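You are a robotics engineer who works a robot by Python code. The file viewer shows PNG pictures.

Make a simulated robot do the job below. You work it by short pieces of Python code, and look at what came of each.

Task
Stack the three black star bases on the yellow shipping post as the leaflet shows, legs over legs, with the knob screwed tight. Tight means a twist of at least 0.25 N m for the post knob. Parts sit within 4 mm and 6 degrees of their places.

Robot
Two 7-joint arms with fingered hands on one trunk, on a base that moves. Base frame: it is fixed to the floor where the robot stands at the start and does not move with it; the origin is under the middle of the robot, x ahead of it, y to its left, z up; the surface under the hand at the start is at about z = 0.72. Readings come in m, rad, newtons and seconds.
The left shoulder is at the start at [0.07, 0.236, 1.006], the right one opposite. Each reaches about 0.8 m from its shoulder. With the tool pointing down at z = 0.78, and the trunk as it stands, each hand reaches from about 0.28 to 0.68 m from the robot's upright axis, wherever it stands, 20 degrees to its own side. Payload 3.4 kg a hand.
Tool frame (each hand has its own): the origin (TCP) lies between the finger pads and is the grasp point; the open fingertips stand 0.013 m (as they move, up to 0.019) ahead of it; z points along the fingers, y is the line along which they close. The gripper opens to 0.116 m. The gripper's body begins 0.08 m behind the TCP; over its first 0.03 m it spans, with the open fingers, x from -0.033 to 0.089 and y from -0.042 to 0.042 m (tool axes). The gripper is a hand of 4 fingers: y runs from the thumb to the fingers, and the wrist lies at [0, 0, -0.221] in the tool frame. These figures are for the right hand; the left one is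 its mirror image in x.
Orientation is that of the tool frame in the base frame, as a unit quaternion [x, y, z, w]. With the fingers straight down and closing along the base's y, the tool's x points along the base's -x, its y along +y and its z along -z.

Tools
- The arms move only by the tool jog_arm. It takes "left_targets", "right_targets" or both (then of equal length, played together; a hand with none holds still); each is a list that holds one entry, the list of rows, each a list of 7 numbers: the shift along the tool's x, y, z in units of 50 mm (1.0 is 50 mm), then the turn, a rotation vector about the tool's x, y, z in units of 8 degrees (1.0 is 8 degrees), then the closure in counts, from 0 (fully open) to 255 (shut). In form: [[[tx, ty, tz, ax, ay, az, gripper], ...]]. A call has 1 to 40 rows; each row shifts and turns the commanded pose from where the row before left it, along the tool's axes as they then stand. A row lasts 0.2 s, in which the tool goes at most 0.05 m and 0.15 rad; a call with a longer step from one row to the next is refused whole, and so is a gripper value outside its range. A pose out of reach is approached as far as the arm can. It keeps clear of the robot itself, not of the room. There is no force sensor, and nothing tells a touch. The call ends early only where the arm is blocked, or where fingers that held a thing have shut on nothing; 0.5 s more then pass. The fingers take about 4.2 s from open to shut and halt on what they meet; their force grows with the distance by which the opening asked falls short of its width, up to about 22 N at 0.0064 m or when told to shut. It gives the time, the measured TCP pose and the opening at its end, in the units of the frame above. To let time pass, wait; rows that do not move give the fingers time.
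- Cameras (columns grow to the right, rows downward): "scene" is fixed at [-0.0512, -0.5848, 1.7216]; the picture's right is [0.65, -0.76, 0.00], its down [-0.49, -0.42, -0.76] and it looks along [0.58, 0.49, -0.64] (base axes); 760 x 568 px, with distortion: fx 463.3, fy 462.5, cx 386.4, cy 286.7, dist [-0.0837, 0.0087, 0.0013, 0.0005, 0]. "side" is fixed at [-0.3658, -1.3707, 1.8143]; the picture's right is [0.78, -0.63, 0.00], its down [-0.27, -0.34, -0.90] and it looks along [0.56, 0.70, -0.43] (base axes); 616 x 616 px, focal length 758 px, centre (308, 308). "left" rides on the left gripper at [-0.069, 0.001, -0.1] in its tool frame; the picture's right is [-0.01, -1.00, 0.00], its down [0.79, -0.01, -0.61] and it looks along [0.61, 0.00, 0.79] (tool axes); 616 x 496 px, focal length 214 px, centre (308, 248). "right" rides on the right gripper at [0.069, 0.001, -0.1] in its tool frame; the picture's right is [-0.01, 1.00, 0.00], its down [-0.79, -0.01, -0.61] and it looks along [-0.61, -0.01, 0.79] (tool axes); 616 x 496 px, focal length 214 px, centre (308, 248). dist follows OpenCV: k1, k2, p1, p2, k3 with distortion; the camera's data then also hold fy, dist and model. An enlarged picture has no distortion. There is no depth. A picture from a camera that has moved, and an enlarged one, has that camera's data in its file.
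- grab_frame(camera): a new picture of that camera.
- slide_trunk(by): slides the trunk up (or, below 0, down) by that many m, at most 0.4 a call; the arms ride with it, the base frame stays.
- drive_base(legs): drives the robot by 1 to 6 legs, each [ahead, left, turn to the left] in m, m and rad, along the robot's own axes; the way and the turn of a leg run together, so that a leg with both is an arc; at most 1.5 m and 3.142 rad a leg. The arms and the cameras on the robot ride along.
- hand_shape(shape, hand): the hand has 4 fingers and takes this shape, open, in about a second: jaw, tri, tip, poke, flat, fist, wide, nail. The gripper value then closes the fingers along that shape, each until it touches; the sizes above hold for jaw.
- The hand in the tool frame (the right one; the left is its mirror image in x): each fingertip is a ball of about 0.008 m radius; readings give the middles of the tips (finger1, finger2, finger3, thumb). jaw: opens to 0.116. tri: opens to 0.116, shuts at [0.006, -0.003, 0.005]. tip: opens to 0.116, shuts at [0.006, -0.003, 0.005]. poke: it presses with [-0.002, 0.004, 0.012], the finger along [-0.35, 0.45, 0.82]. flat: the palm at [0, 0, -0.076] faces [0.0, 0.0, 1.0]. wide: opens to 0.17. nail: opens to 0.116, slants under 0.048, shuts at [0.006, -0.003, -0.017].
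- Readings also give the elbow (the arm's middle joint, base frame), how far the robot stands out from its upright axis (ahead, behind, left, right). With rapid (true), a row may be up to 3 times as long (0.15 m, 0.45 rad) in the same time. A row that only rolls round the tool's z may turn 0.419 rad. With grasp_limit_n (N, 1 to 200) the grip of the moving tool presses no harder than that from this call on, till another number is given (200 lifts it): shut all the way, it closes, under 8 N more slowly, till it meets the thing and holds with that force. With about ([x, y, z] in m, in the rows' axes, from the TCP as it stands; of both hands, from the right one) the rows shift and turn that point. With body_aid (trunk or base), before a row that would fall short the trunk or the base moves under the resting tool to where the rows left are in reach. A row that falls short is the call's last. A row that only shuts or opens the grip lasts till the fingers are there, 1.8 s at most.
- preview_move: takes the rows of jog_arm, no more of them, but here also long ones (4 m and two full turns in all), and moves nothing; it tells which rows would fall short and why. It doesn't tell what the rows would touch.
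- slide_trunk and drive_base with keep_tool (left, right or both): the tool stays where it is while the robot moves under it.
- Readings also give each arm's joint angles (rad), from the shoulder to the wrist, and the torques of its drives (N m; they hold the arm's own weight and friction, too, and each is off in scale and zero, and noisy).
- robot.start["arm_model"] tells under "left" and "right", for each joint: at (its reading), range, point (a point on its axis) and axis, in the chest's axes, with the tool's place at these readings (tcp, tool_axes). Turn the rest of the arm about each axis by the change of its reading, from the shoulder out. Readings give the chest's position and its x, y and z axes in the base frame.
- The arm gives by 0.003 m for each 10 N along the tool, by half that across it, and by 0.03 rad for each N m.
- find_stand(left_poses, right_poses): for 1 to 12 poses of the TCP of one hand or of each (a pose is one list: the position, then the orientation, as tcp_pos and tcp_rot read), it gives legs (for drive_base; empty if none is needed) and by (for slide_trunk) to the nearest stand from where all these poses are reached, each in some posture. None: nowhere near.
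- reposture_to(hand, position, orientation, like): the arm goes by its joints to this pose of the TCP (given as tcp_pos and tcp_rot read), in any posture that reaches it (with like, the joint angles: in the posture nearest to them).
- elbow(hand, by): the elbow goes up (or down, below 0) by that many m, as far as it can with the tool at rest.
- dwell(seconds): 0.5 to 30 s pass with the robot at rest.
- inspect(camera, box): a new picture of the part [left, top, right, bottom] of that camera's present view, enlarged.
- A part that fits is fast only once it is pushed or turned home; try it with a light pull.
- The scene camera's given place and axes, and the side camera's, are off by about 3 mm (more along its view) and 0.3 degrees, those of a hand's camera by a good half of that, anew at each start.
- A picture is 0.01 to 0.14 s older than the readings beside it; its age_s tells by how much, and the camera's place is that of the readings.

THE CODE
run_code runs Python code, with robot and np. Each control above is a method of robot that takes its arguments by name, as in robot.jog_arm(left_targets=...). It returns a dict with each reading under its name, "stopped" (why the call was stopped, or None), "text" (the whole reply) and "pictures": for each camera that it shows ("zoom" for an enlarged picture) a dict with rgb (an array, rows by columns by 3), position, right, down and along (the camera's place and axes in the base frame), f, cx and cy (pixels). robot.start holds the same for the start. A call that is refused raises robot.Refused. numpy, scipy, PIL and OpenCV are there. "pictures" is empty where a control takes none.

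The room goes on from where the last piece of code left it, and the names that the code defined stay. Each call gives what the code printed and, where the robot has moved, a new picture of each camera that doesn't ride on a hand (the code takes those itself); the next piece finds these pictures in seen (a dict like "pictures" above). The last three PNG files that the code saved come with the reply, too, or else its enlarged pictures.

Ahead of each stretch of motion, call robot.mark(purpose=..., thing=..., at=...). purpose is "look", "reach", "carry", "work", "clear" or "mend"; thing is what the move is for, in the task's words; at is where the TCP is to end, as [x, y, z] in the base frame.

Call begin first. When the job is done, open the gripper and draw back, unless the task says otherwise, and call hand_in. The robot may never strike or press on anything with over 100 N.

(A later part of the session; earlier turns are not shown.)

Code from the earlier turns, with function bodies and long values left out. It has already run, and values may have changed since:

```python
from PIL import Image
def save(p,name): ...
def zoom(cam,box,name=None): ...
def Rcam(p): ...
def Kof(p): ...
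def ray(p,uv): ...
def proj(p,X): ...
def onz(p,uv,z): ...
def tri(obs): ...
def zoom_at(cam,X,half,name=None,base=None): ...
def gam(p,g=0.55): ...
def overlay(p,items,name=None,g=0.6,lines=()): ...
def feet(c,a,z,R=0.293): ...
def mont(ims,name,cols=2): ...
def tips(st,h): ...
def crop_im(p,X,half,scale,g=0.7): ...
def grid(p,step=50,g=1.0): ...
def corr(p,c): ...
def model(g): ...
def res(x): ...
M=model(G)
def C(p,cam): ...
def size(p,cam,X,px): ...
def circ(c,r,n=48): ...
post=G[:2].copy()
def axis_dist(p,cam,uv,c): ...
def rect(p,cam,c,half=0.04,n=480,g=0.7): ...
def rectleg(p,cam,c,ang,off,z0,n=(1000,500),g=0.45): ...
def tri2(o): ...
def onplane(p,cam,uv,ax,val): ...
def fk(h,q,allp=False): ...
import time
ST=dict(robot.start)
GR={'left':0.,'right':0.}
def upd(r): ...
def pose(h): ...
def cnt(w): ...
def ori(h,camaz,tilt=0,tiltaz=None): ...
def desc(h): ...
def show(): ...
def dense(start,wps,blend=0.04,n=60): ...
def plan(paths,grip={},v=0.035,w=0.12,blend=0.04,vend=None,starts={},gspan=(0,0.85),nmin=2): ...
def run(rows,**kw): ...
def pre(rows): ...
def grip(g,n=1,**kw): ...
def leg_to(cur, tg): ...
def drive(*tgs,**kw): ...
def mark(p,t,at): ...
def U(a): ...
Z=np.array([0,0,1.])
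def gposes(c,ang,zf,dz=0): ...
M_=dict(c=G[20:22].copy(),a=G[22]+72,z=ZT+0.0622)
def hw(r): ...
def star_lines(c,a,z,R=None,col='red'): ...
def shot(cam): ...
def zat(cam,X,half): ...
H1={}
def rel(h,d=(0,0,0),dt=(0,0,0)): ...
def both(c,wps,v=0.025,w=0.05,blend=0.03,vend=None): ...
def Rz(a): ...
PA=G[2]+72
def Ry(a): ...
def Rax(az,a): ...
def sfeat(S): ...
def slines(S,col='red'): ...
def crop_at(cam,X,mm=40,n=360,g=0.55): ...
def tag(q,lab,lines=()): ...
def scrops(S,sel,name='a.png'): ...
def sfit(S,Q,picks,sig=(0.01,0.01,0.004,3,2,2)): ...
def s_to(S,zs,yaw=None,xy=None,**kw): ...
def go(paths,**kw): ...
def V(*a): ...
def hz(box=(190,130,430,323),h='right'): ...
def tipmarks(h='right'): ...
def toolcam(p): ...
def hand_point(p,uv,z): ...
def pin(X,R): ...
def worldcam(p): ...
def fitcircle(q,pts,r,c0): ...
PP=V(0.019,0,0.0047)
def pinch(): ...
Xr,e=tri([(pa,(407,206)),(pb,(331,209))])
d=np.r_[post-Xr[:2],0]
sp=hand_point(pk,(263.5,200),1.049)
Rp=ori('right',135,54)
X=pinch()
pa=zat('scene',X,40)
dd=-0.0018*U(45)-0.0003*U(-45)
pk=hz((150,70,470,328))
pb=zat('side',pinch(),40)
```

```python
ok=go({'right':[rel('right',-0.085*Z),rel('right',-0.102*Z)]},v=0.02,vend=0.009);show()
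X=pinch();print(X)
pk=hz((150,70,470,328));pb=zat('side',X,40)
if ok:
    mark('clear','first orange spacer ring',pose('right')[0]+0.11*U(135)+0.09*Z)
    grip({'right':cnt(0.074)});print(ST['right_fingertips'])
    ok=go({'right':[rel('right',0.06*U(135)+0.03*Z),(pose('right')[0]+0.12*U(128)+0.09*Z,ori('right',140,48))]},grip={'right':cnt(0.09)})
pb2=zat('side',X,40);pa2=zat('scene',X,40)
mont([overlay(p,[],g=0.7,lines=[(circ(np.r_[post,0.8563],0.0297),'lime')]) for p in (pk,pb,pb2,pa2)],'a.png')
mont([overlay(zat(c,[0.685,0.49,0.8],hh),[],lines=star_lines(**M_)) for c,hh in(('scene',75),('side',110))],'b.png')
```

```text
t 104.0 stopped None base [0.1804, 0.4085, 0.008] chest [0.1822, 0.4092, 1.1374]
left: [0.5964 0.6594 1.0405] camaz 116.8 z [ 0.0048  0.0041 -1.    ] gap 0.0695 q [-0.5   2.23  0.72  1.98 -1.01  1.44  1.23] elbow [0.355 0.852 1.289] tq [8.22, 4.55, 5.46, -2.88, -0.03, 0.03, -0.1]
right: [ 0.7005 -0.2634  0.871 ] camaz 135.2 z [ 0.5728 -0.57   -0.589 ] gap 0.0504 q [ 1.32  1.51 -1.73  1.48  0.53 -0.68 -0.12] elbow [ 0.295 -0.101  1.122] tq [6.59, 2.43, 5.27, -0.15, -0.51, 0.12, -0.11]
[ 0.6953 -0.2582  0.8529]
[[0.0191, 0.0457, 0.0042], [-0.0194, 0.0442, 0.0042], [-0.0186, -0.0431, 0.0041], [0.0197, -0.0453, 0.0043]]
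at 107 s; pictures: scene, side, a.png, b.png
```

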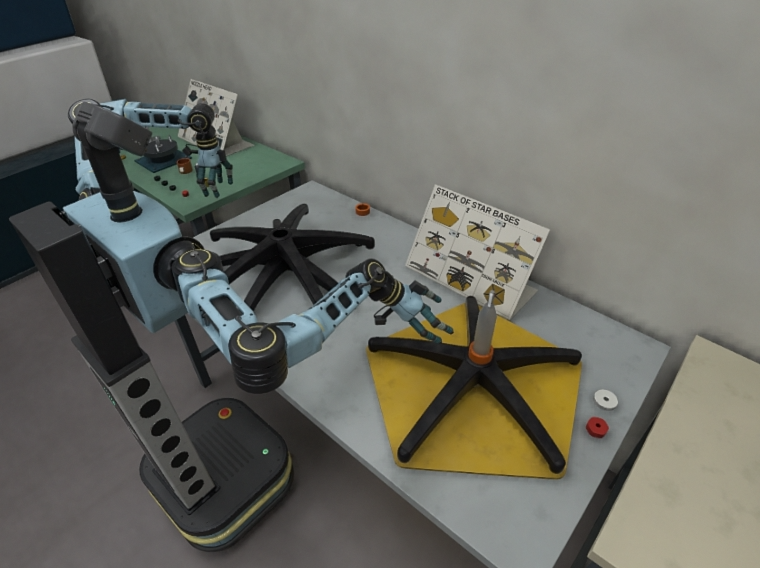

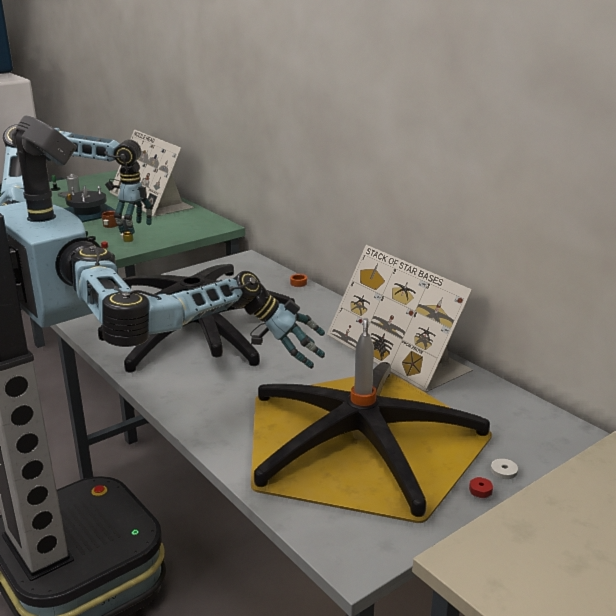

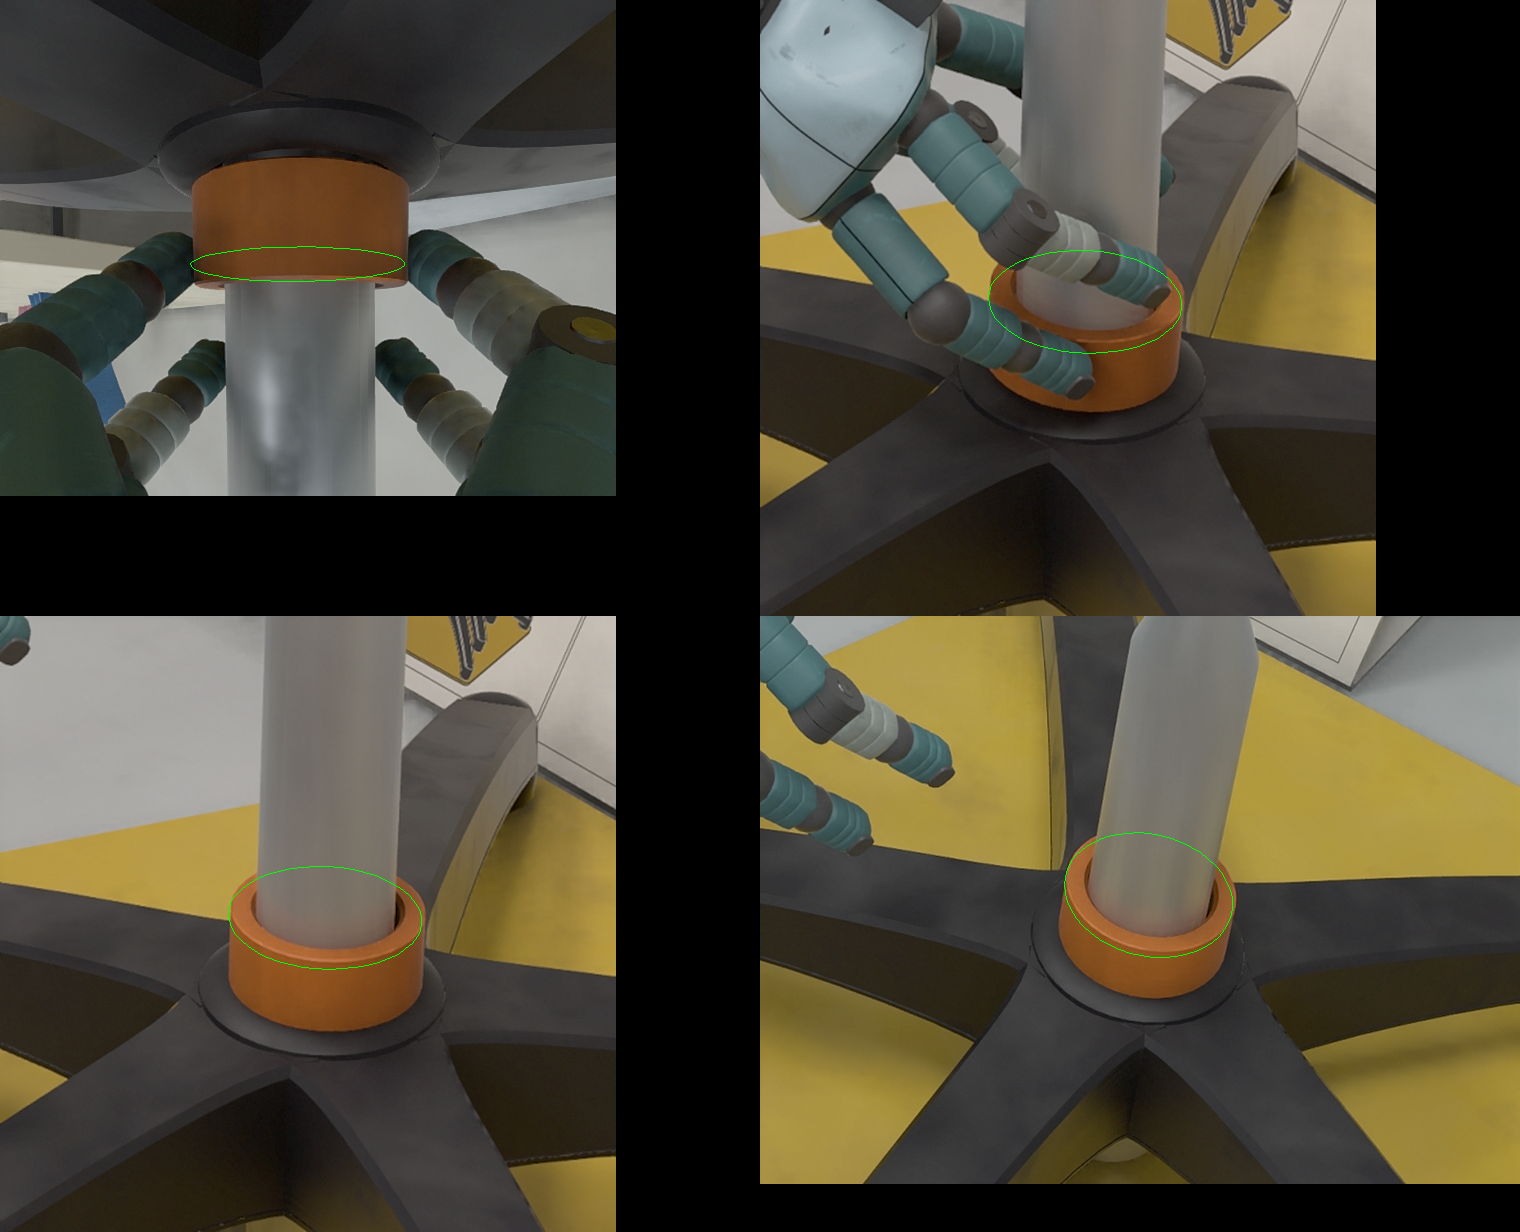

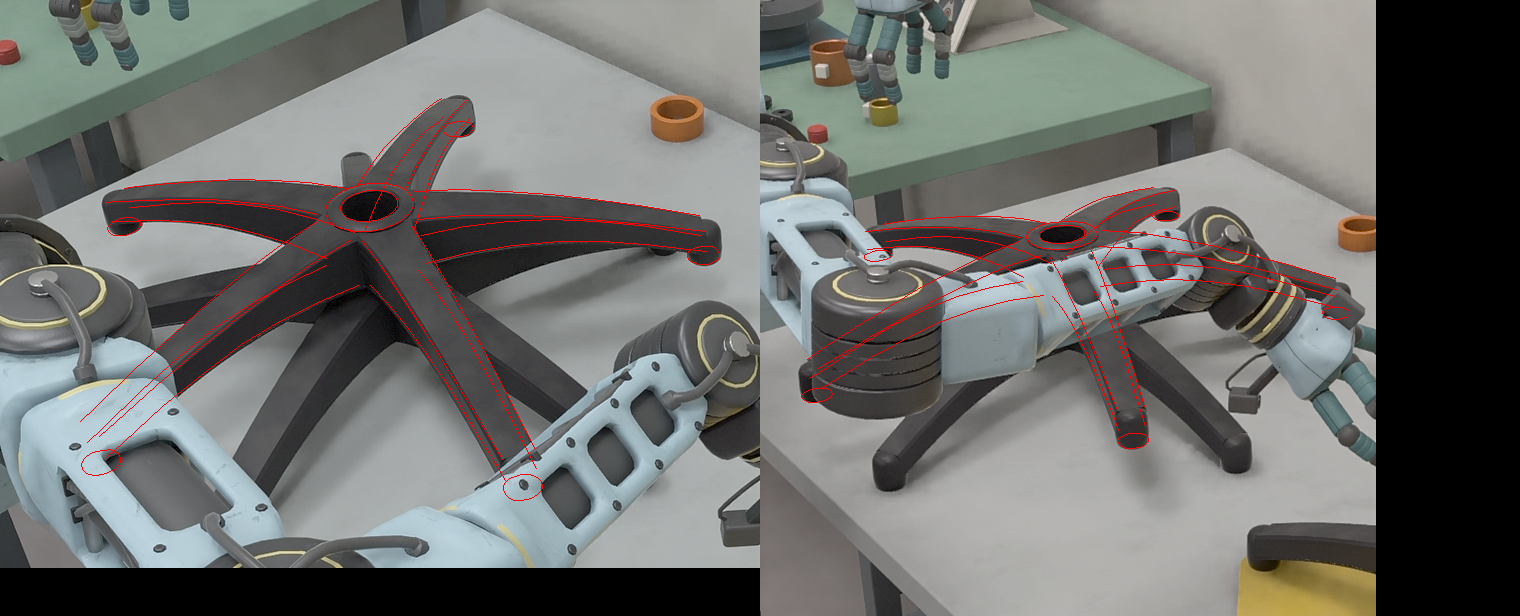

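```python
HG=0.071
mark('reach','second black star base',gposes(M_['c'],M_['a'],M_['z'])['right'][0])
upd(robot.hand_shape(shape='jaw',hand='right'));GR['right']=0
hv=gposes(M_['c'],M_['a'],M_['z'],0.045)
pl_,Rl_=pose('left')
ok=go({'left':[(0.35*pl_+0.65*hv['left'][0],ori('left',111)),hv['left']],'right':[(hv['right'][0]+[0,-0.07,0.045],ori('right',238)),hv['right']]},grip={h:cnt(0.062) for h in hv},blend=0.05,v=0.04,lim=200);show()
def hubview():
    ims=[]
    for h in ('left','right'):
        H1[h]=zoom(h,[190,175,430,368]);ims.append(overlay(C(H1[h],h),[]).resize((924,744),Image.BICUBIC))
    mont(ims,'a.png')
hubview();print(hv['left'][0],hv['right'][0])
```

```text
t 113.6 stopped None base [0.1804, 0.4085, 0.008] chest [0.1843, 0.4107, 1.1372]
left: [0.6476 0.622  0.9009] camaz 107.2 z [ 0.0028  0.0004 -1.    ] gap 0.0624 q [-0.91  2.46  0.69  1.85 -1.15  1.07  1.13] elbow [0.44  0.805 1.259] tq [11.25, 1.72, 5.29, -2.49, -0.03, 0.07, -0.13]
right: [0.6444 0.3728 0.9002] camaz -108.8 z [-0.0016 -0.0012 -1.    ] gap 0.0617 q [ 1.5   0.39 -1.53  1.63  1.5  -1.59 -1.58] elbow [0.514 0.095 1.118] tq [11.92, -0.12, 5.14, 0.66, -0.09, 0.04, -0.08]
[0.6469 0.6195 0.9002] [0.6439 0.3722 0.9002]
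at 114 s; pictures: scene, side, a.png
```

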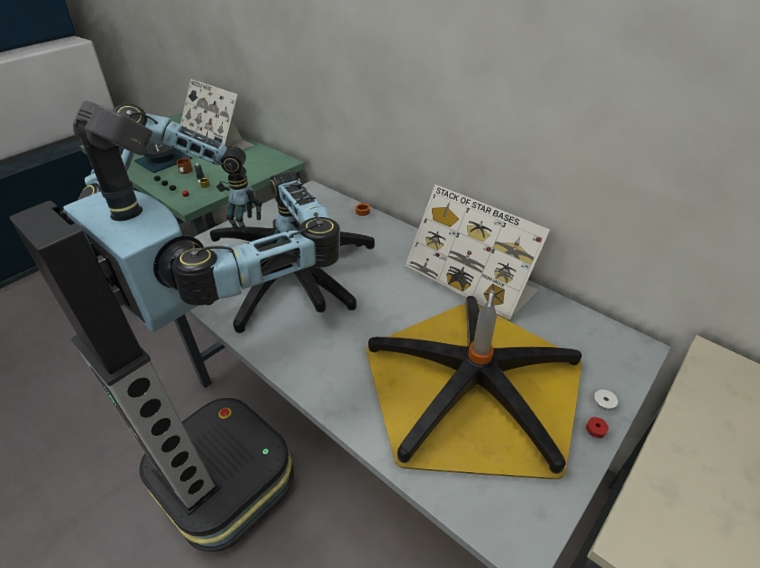

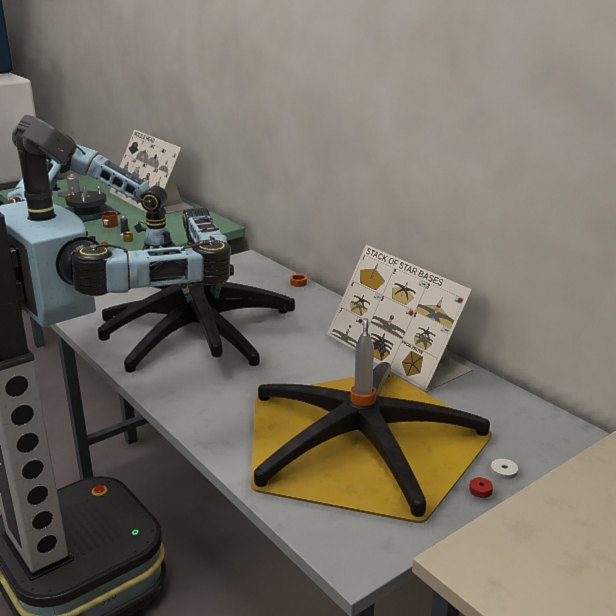

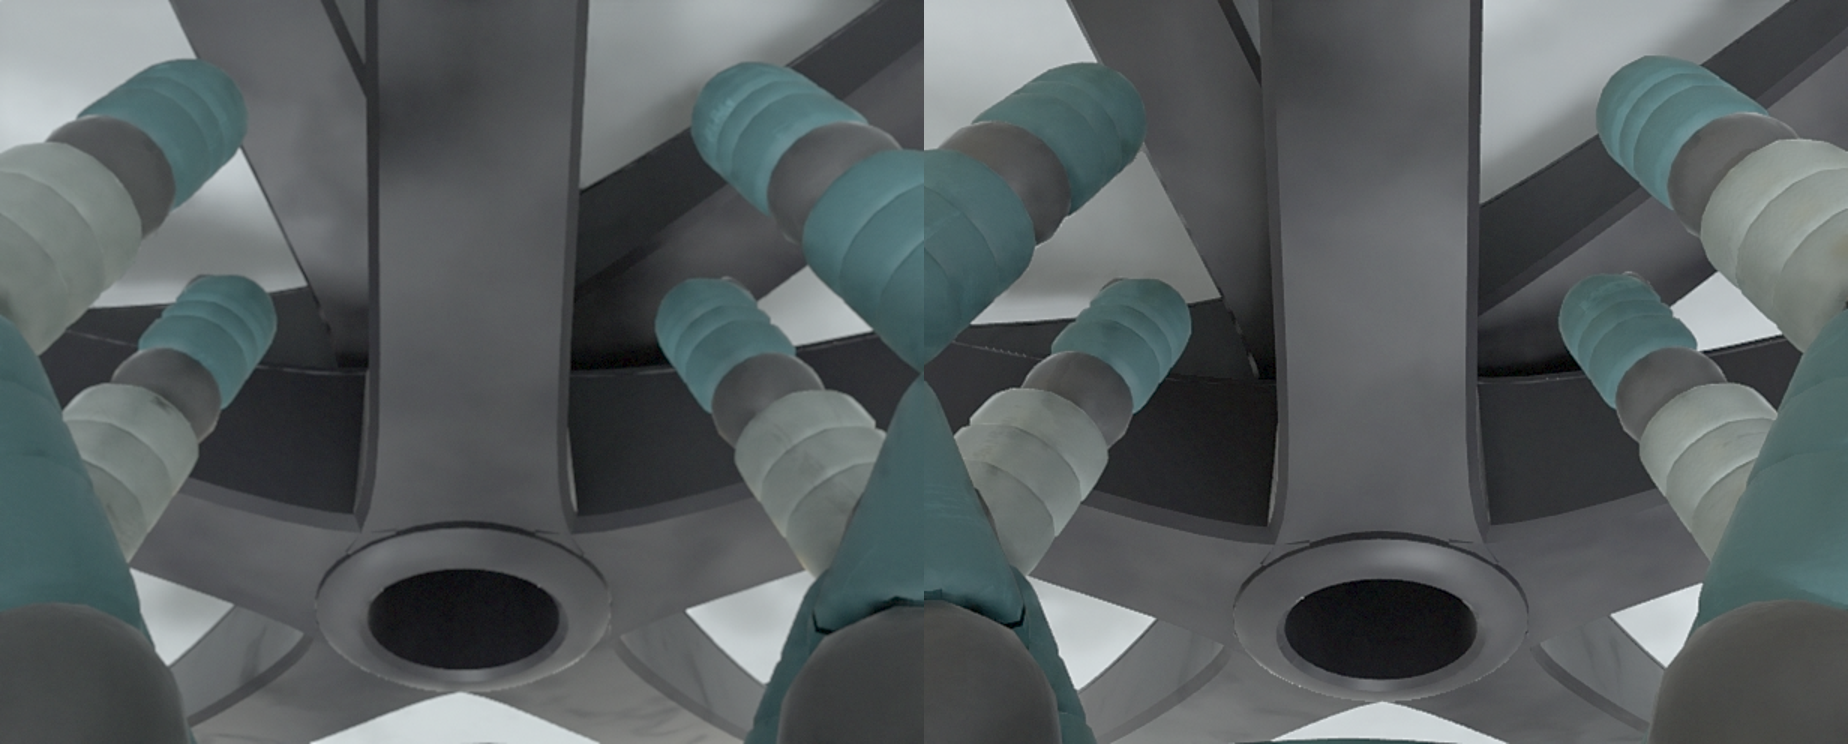

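```python
ok=go({'left':[rel('left',(0,0,-0.046),(0,-0.001,0))],'right':[rel('right',(0,0,-0.045),(0,0.0003,0))]},grip={'left':cnt(0.052),'right':cnt(0.052)},v=0.02)
if ok:
    r=grip({'left':255,'right':255},grasp_limit_n=200);show()
    print(ST['left_fingertips'],ST['right_fingertips'])
    c=np.r_[M_['c'],M_['z']+0.1027]
    mark('carry','second black star base',gposes(post,PA,0.817)['right'][0])
    Rf=Rax(100,-1.6)*Rz(10)
    rows=both(c,[((0,0,0.05),Rax(90,-0.8)),((0,0.003,0.282),Rf)],v=0.025,w=0.06);r=pre(rows)
    if 'every row' in r['text'] and 0.033<ST['left_finger_gap']<0.04 and 0.033<ST['right_finger_gap']<0.04:
        r=run(rows);show();print(ST['left_fingertips'],ST['right_fingertips'])
        hubc=c+[-0.003,0.003,0.279];Lk=star_lines(hubc,117.3,hubc[2]-0.1027)
        mont([overlay(zat('scene',hubc-0.05*Z,95),[],lines=Lk),overlay(zat('side',hubc-0.05*Z,125),[],lines=Lk)],'a.png')
```

```text
t 117.4 stopped None base [0.1804, 0.4085, 0.008] chest [0.185, 0.4118, 1.136]
left: [0.6488 0.6202 0.853 ] camaz 107.2 z [ 0.0028  0.0004 -1.    ] gap 0.0374 q [-1.02  2.49  0.67  1.82 -1.22  0.98  1.16] elbow [0.458 0.798 1.24 ] tq [10.95, 1.55, 5.72, -1.79, 0.23, -0.02, -0.09]
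right: [0.6443 0.3714 0.855 ] camaz -108.8 z [-0.0033 -0.0023 -1.    ] gap 0.037 q [ 1.44  0.4  -1.6   1.62  1.45 -1.5  -1.58] elbow [0.515 0.096 1.102] tq [12.01, -0.41, 5.66, 1.43, 0.01, 0.23, -0.04]
[[-0.0187, 0.0234, 0.0036], [0.019, 0.0263, 0.0045], [0.0196, -0.0278, 0.0045], [-0.0184, -0.0263, 0.0046]] [[0.0186, 0.0244, 0.0037], [-0.0189, 0.0261, 0.0041], [-0.0196, -0.0269, 0.0042], [0.0186, -0.0249, 0.0039]]
13 rows: every row is in reach
left fingertips at the last pose, as now bent (base frame): [[0.599, 0.623, 1.13], [0.614, 0.588, 1.13], [0.662, 0.613, 1.131], [0.643, 0.646, 1.131]]
right fingertips at the last pose, as now bent (base frame): [[0.64, 0.355, 1.131], [0.644, 0.393, 1.131], [0.696, 0.384, 1.132], [0.688, 0.347, 1.132]]
t 120.6 stopped None base [0.1804, 0.4085, 0.008] chest [0.1857, 0.4116, 1.1386]
left: [0.6297 0.6162 1.1353] camaz 117.2 z [ 0.014  -0.0039 -0.9999] gap 0.0374 q [-0.57  2.44  0.96  1.66 -0.87  1.63  1.22] elbow [0.386 0.805 1.316] tq [13.06, 2.77, 7.11, -5.2, -0.54, 0.27, -0.09]
right: [0.6689 0.3714 1.1359] camaz -98.9 z [ 0.0074  0.0037 -1.    ] gap 0.037 q [ 2.02  0.25 -1.49  1.23  1.92 -1.87 -1.94] elbow [0.498 0.135 1.256] tq [15.33, 1.91, 5.49, -2.25, -0.7, -0.08, -0.01]
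[[-0.0187, 0.0234, 0.0036], [0.019, 0.0263, 0.0045], [0.0198, -0.0284, 0.0041], [-0.0184, -0.0263, 0.0046]] [[0.0186, 0.0244, 0.0037], [-0.0189, 0.0261, 0.0041], [-0.0196, -0.0269, 0.0042], [0.0186, -0.0249, 0.0039]]
at 121 s; pictures: scene, side, a.png
```

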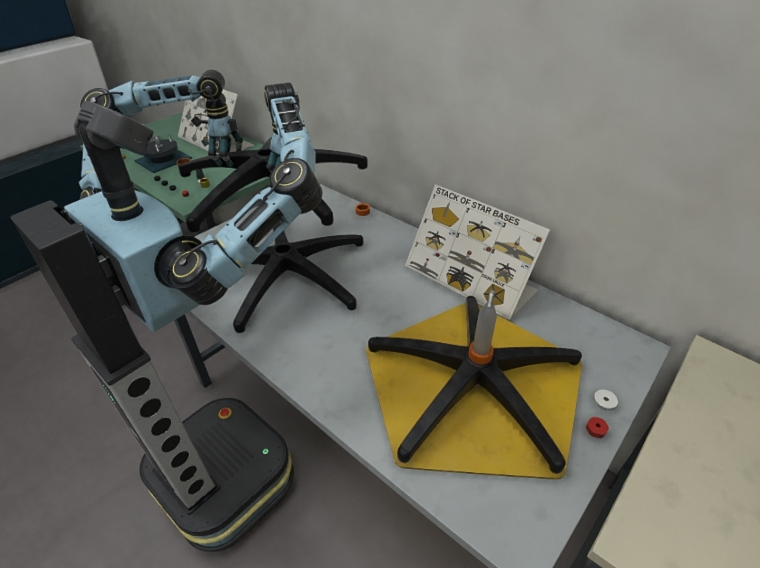

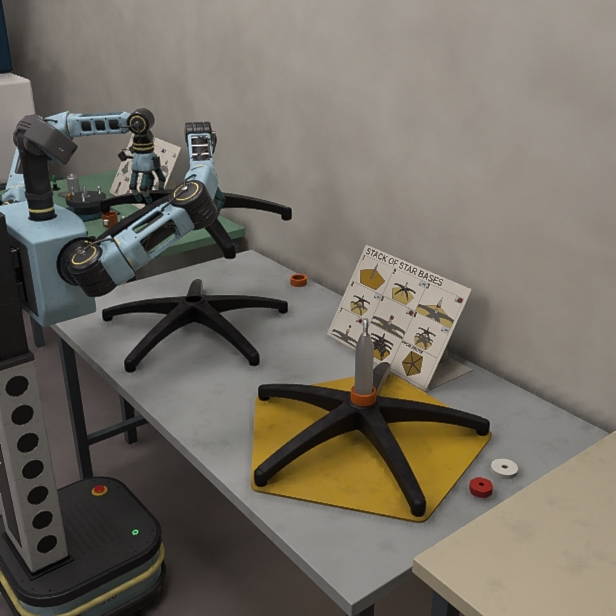

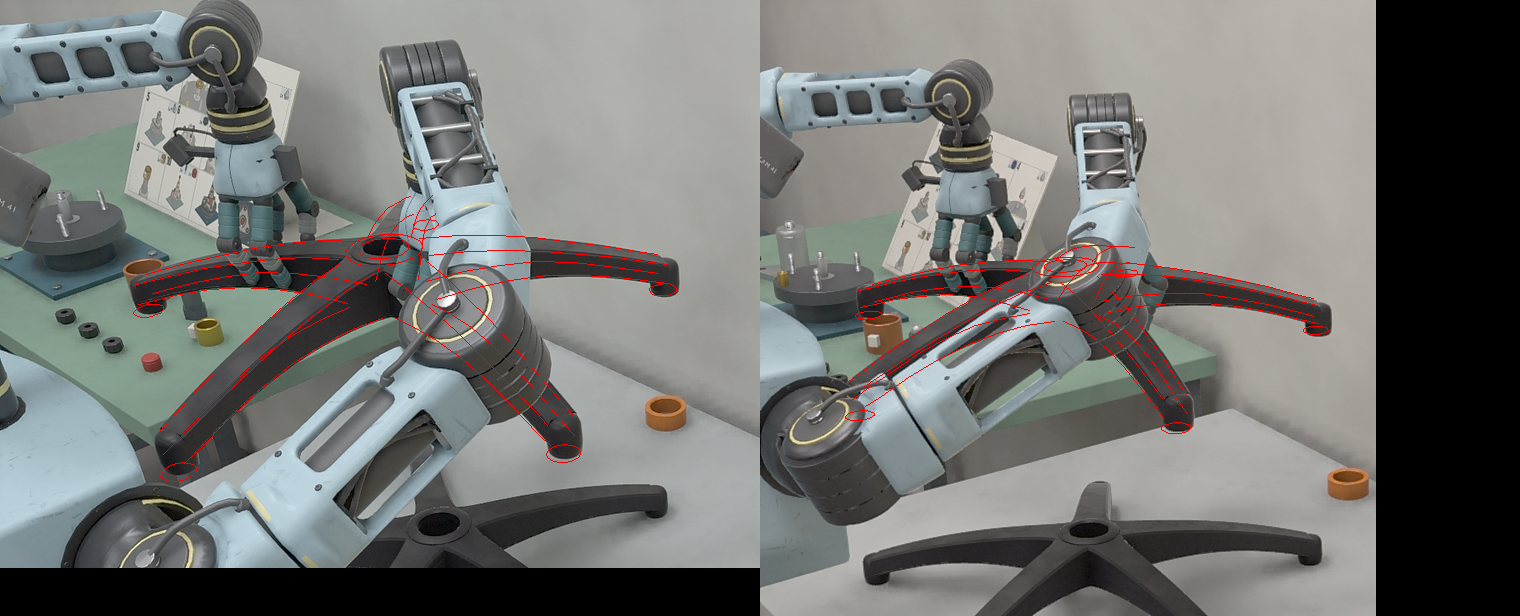

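```python
def carry_drive(hubc,dth):
    b=np.array(ST['robot x, y, heading']);o=Rz(dth).apply(np.r_[hubc[:2]-b[:2],0]);t=post-o[:2]+[0,0.004]
    p0=[pose(h)[0] for h in('left','right')]
    r=drive((t[0],t[1],np.degrees(b[2])+dth));show()
    p1=[pose(h)[0] for h in('left','right')];az=lambda p:np.degrees(np.arctan2(*(p[0]-p[1])[1::-1]))
    da=az(p1)-az(p0);return (p1[0]+p1[1])/2+Rz(da).apply(hubc-(p0[0]+p0[1])/2),da
hc,da=carry_drive(hubc,-10.3);print(hc,da)
S=np.r_[hc,117.3+da,0,0]
SEL=[('scene','h'),('scene',4),('side','h'),('side',0),('side',2),('side',3)]
time.sleep(1.0)
Q=scrops(S,SEL)
```

```text
t 124.5 stopped None base [0.1795, -0.2684, -0.184] chest [0.1867, -0.2623, 1.1367]
left: [ 0.6605 -0.1458  1.1338] camaz 106.3 z [ 0.0152 -0.0064 -0.9999] gap 0.0374 q [-0.56  2.44  0.96  1.66 -0.87  1.63  1.22] elbow [0.458 0.085 1.317] tq [12.34, 1.89, 6.8, -5.24, -0.77, 0.29, -0.08]
right: [ 0.6527 -0.3948  1.1354] camaz -109.7 z [ 0.0172 -0.0001 -0.9999] gap 0.037 q [ 2.02  0.26 -1.49  1.24  1.92 -1.87 -1.93] elbow [ 0.437 -0.598  1.256] tq [15.04, 2.24, 5.4, -2.31, -0.86, -0.34, -0.1]
[ 0.6901 -0.2721  1.1649] -10.891800297363872
at 124 s; pictures: scene, side, a.png
```

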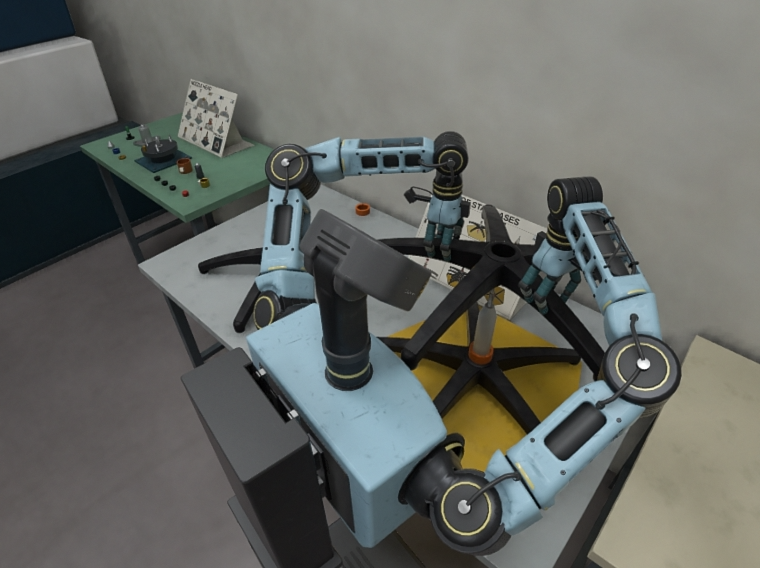

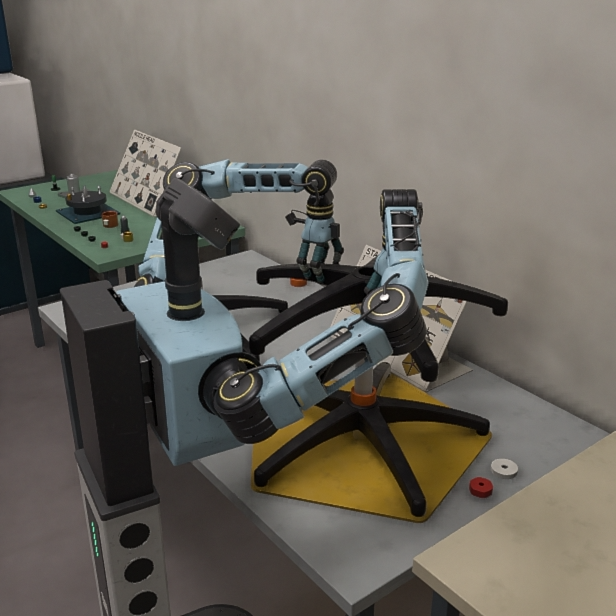

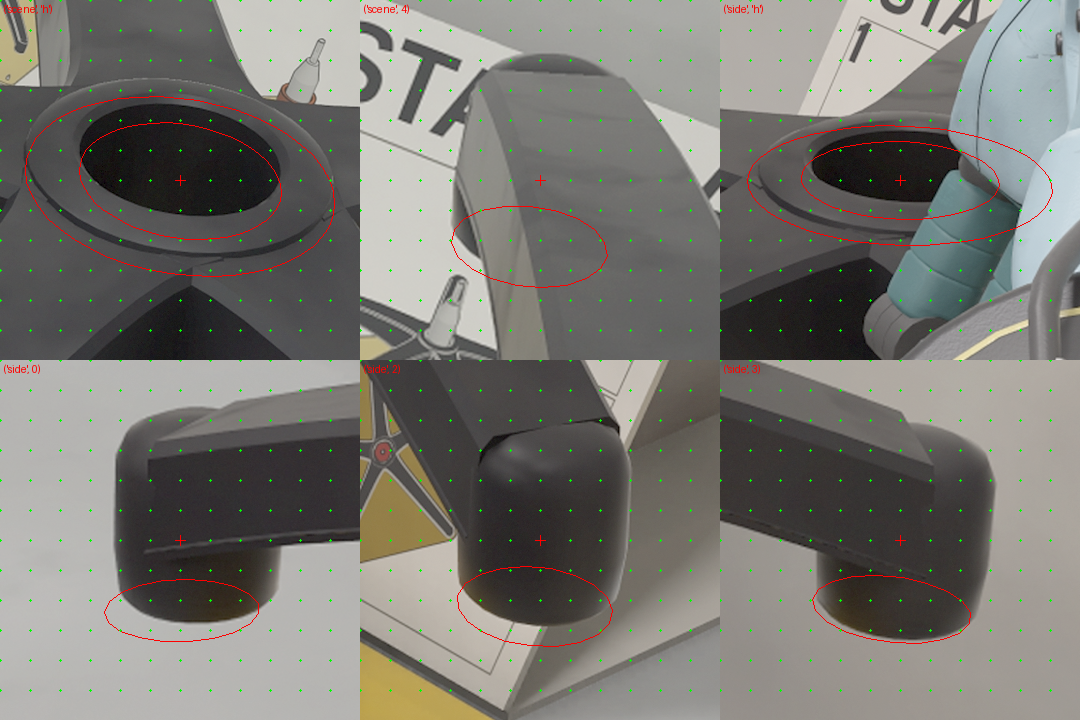

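```python
S=sfit(S,Q,{('scene','h'):(180,159.5),('scene',4):(183,159),('side','h'):(190,167),('side',0):(197,155),('side',2):(184.5,163.5),('side',3):(185.5,171)})
rows,S2=s_to(S,[1.125,1.045],v=0.02);r=pre(rows)
if 'every row' in r['text']:
    run(rows);S=S2;show()
    Q=scrops(S,[('scene','h'),('scene',4),('side',1),('side',0),('side',2),('side',3)])
```

```text
fit [  0.6974  -0.268    1.1652 106.2577   0.2339   0.2112] 
sd [0.0008 0.0006 0.0006 0.1008 0.1093 0.13  ] 
res [ 0.1  0.2 -0.1 -0.1  0.1 -0.1  0.1  0.  -0.2 -0.2 -0.3 -0.1  0.7  0.4  0.1 -0.1  0.1  0.1]
8 rows: every row is in reach
left fingertips at the last pose, as now bent (base frame): [[0.631, -0.129, 1.01], [0.64, -0.166, 1.01], [0.691, -0.15, 1.01], [0.678, -0.114, 1.01]]
right fingertips at the last pose, as now bent (base frame): [[0.624, -0.4, 1.012], [0.635, -0.364, 1.012], [0.685, -0.381, 1.013], [0.671, -0.416, 1.013]]
t 126.5 stopped None base [0.1795, -0.2684, -0.184] chest [0.1857, -0.2642, 1.1378]
left: [ 0.6613 -0.1397  1.0146] camaz 106.8 z [ 0.0133 -0.0123 -0.9998] gap 0.0374 q [-0.69  2.34  0.83  1.9  -1.04  1.35  1.31] elbow [0.471 0.105 1.285] tq [12.48, 2.83, 7.65, -4.25, -0.7, -0.08, 0.05]
right: [ 0.6542 -0.3897  1.0158] camaz -109.0 z [ 0.0135 -0.0051 -0.9999] gap 0.0367 q [ 1.83  0.33 -1.59  1.47  1.79 -1.66 -1.86] elbow [ 0.447 -0.618  1.206] tq [15.2, 1.08, 6.61, -1.44, -0.46, -0.23, -0.18]
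at 127 s; pictures: scene, side, a.png
```

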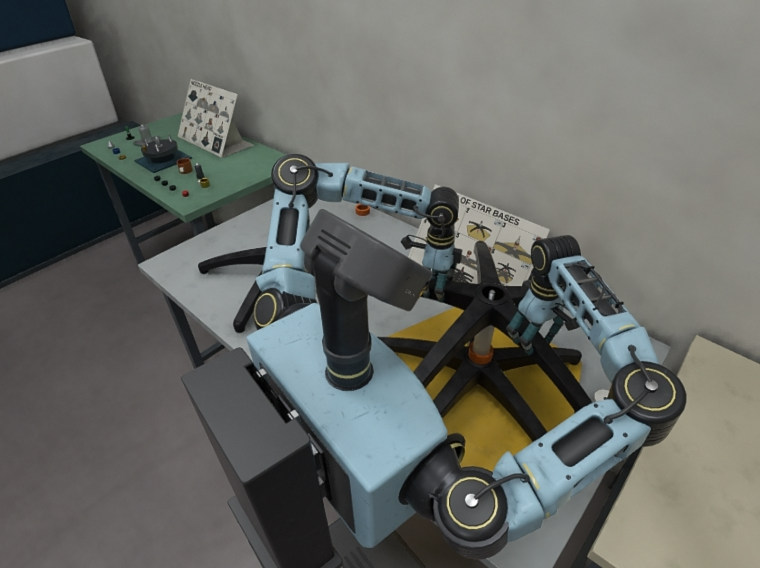

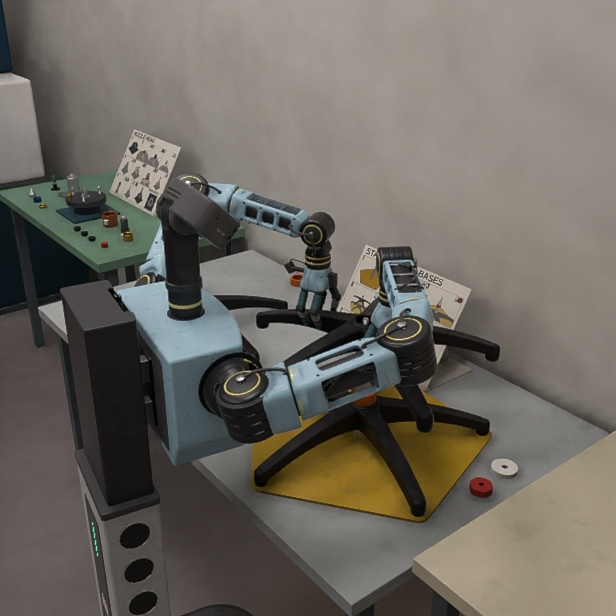

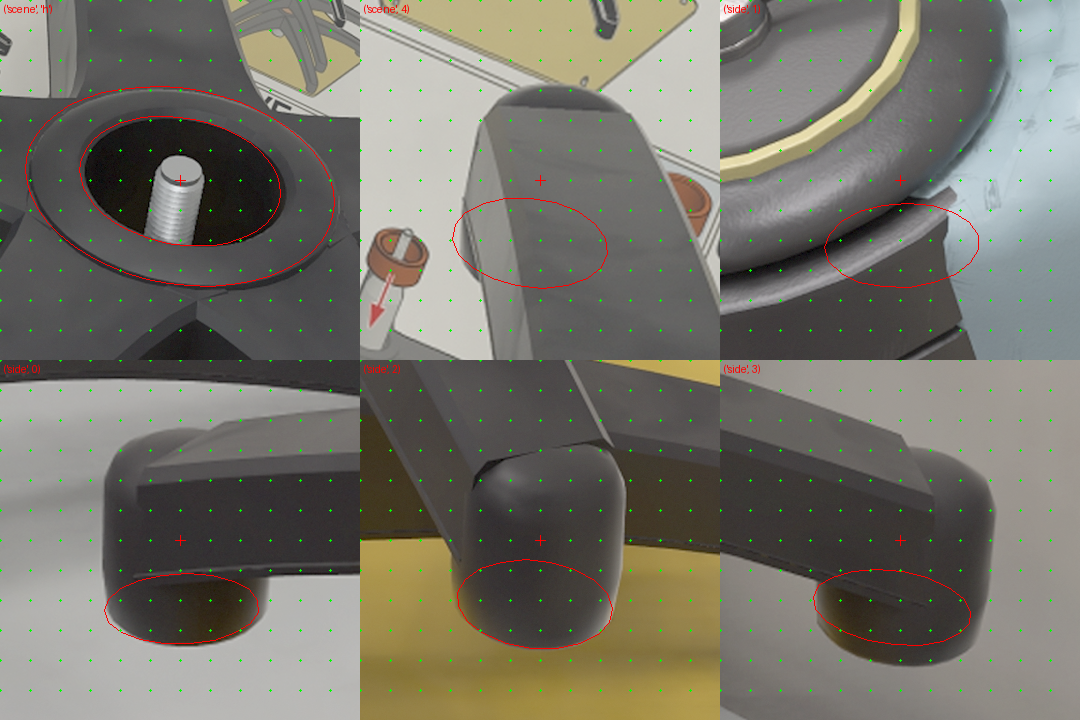

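```python
S=sfit(S,Q,{('scene','h'):(184,182),('scene',4):(190,190),('side',0):(186,177.5),('side',2):(179.5,185.5),('side',3):(185.5,196.5)})
rows,S2=s_to(S,[1.03,0.935,0.9175],v=0.02,vend=0.007,blend=0.005);r=pre(rows)
if 'every row' in r['text']:
    run(rows);S=S2;S[2]=0.920;show()
    Q=scrops(S,[('scene','h'),('scene',4),('side',1),('side',0),('side',2),('side',3)])
```

```text
fit [  0.6991  -0.2621   1.0441 106.7838   0.0969   0.381 ] 
sd [0.0011 0.0007 0.001  0.1027 0.119  0.1394] 
res [ 0.3  0.1 -0.3 -0.   0.3  0.  -0.3 -0.1 -0.3 -0.2  0.1 -0.1 -0.2 -0.1  0.   0.2]
10 rows: every row is in reach
left fingertips at the last pose, as now bent (base frame): [[0.63, -0.128, 0.882], [0.64, -0.165, 0.883], [0.691, -0.149, 0.884], [0.678, -0.113, 0.884]]
right fingertips at the last pose, as now bent (base frame): [[0.625, -0.399, 0.885], [0.635, -0.363, 0.885], [0.686, -0.38, 0.887], [0.672, -0.415, 0.886]]
t 128.9 stopped None base [0.1795, -0.2684, -0.184] chest [0.1859, -0.2642, 1.1374]
left: [ 0.6579 -0.1383  0.8871] camaz 107.2 z [ 0.0205 -0.0126 -0.9997] gap 0.0374 q [-0.9   2.39  0.68  1.97 -1.26  1.04  1.41] elbow [0.503 0.092 1.252] tq [12.91, 2.53, 6.95, -2.6, -0.49, 0.12, -0.1]
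right: [ 0.6548 -0.387   0.8905] camaz -108.6 z [ 0.0219 -0.0064 -0.9997] gap 0.0367 q [ 1.64  0.34 -1.73  1.53  1.62 -1.43 -1.82] elbow [ 0.455 -0.624  1.15 ] tq [15.15, 1.13, 7.2, -0.39, -0.74, -0.01, 0.01]
at 129 s; pictures: scene, side, a.png
```

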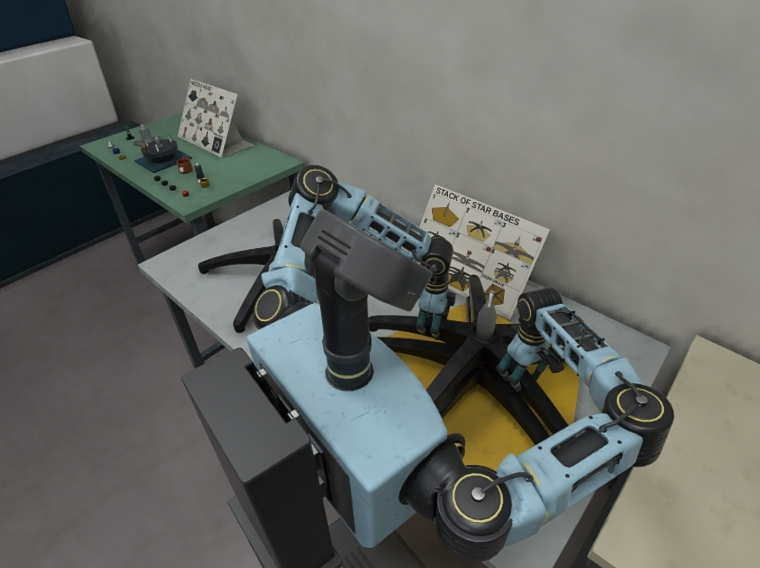

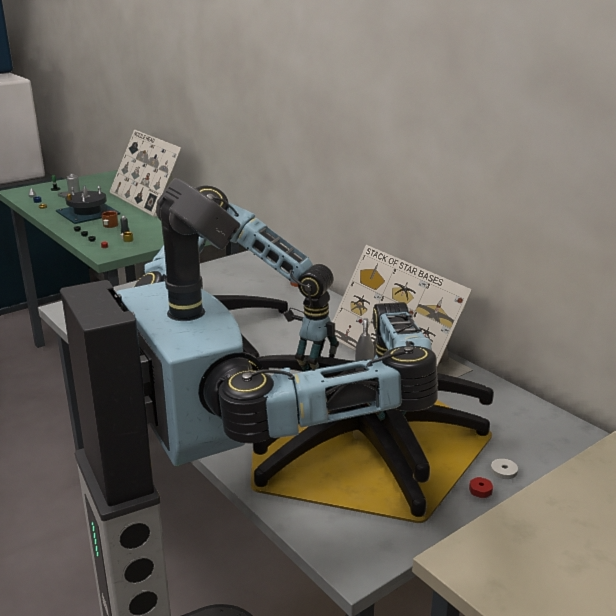

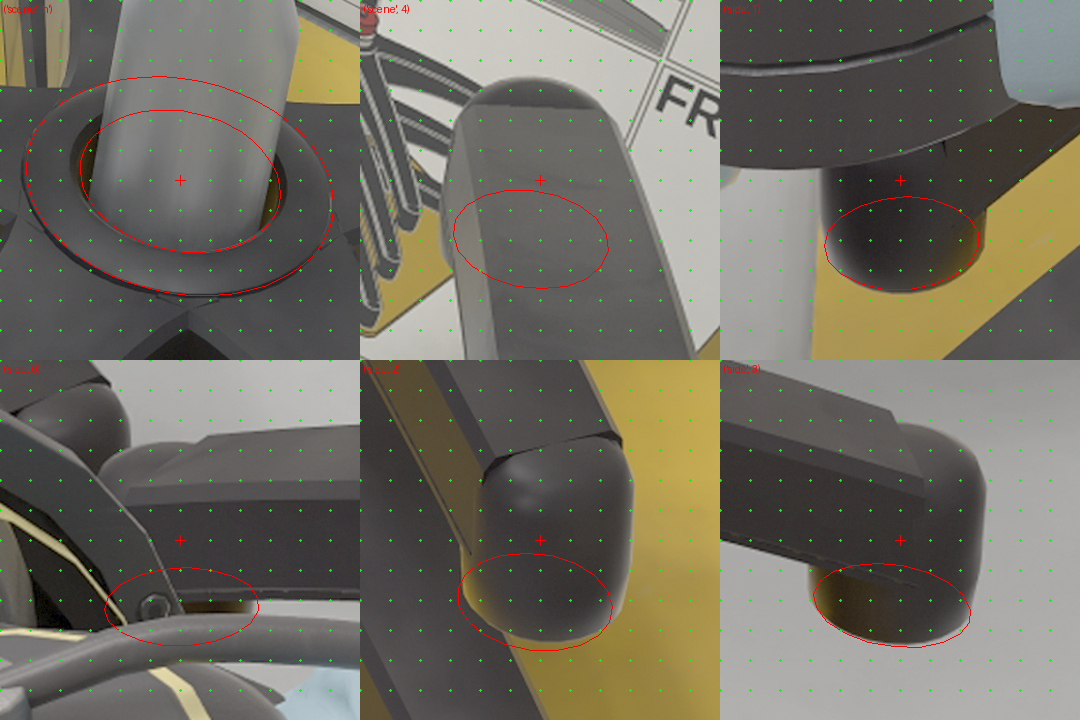

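```python
run({h+'_targets':[[[0,0,0.05,0,0,0,255.]]] for h in('left','right')});show()
mark('clear','second black star base',V(0.70,-0.50,1.11))
grip({'left':cnt(0.056),'right':cnt(0.056)})
ok=go({'left':[rel('left',(0,0,0.06)),(V(0.645,-0.11,1.0),ori('left',112))],'right':[rel('right',(0,0,0.07)),(V(0.70,-0.50,1.12),ori('right',205,25))]},grip={'left':cnt(0.062),'right':cnt(0.08)});show()
Q=scrops(S,[('scene','h'),('scene',4),('side',1),('side',0),('side',2),('side',3)])
def arc(tg,n=11):
    cur=np.array(ST['robot x, y, heading'],float);l=leg_to(cur,np.array([tg[0],tg[1],np.radians(tg[2])]));p=cur.copy();out=[]
    for i in range(200):
        p=p+np.r_[Rz(np.degrees(p[2]+l[2]/400)).apply([l[0],l[1],0])[:2],l[2]]/200
        if i%20==19:
            cc=[p[:2]+Rz(np.degrees(p[2])).apply([-0.06,s*0.1,0])[:2] for s in(1,-1)];out.append([*p,min(0.345+0.015*k[1]-k[0] for k in cc)])
    return np.array(out)
print(arc((0.32,0.53,30)))
```

```text
t 129.5 stopped None base [0.1795, -0.2684, -0.184] chest [0.1843, -0.2641, 1.1378]
left: [ 0.6575 -0.1383  0.8868] camaz 107.2 z [ 0.0221 -0.0138 -0.9997] gap 0.0374 q [-0.9   2.39  0.68  1.97 -1.26  1.03  1.41] elbow [0.503 0.092 1.253] tq [10.85, 2.46, 5.32, -2.61, -0.38, 0.34, -0.08]
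right: [ 0.6545 -0.3889  0.8894] camaz -108.6 z [ 0.0267 -0.003  -0.9996] gap 0.0367 q [ 1.64  0.34 -1.73  1.53  1.61 -1.42 -1.82] elbow [ 0.455 -0.624  1.148] tq [13.37, 1.55, 5.46, -0.75, -0.73, -0.26, -0.1]
t 133.8 stopped None base [0.1795, -0.2684, -0.184] chest [0.183, -0.2631, 1.1376]
left: [ 0.6473 -0.111   1.001 ] camaz 111.9 z [-0.0039 -0.0022 -1.    ] gap 0.0605 q [-0.64  2.26  0.74  1.98 -1.08  1.35  1.37] elbow [0.458 0.126 1.278] tq [9.29, 4.17, 5.68, -2.53, 0.03, 0.02, -0.06]
right: [ 0.6982 -0.5014  1.1207] camaz -154.9 z [ 0.3858  0.1798 -0.9049] gap 0.0771 q [ 1.95  0.74 -1.5   1.6   1.74 -1.46 -1.3 ] elbow [ 0.375 -0.71   1.221] tq [10.83, -0.66, 5.07, -0.72, -0.22, 0.4, -0.04]
[[ 0.2186 -0.1955 -0.1132  0.1733]
 [ 0.2525 -0.12   -0.0425  0.1479]
 [ 0.281  -0.0422  0.0283  0.119 ]
 [ 0.3039  0.0373  0.099   0.0899]
 [ 0.3211  0.1182  0.1698  0.0663]
 [ 0.3326  0.2002  0.2406  0.0482]
 [ 0.3382  0.2828  0.3113  0.0358]
 [ 0.338   0.3656  0.3821  0.0292]
 [ 0.3319  0.4481  0.4528  0.0283]
 [ 0.32    0.53    0.5236  0.0332]]
at 134 s; pictures: scene, side, a.png
```

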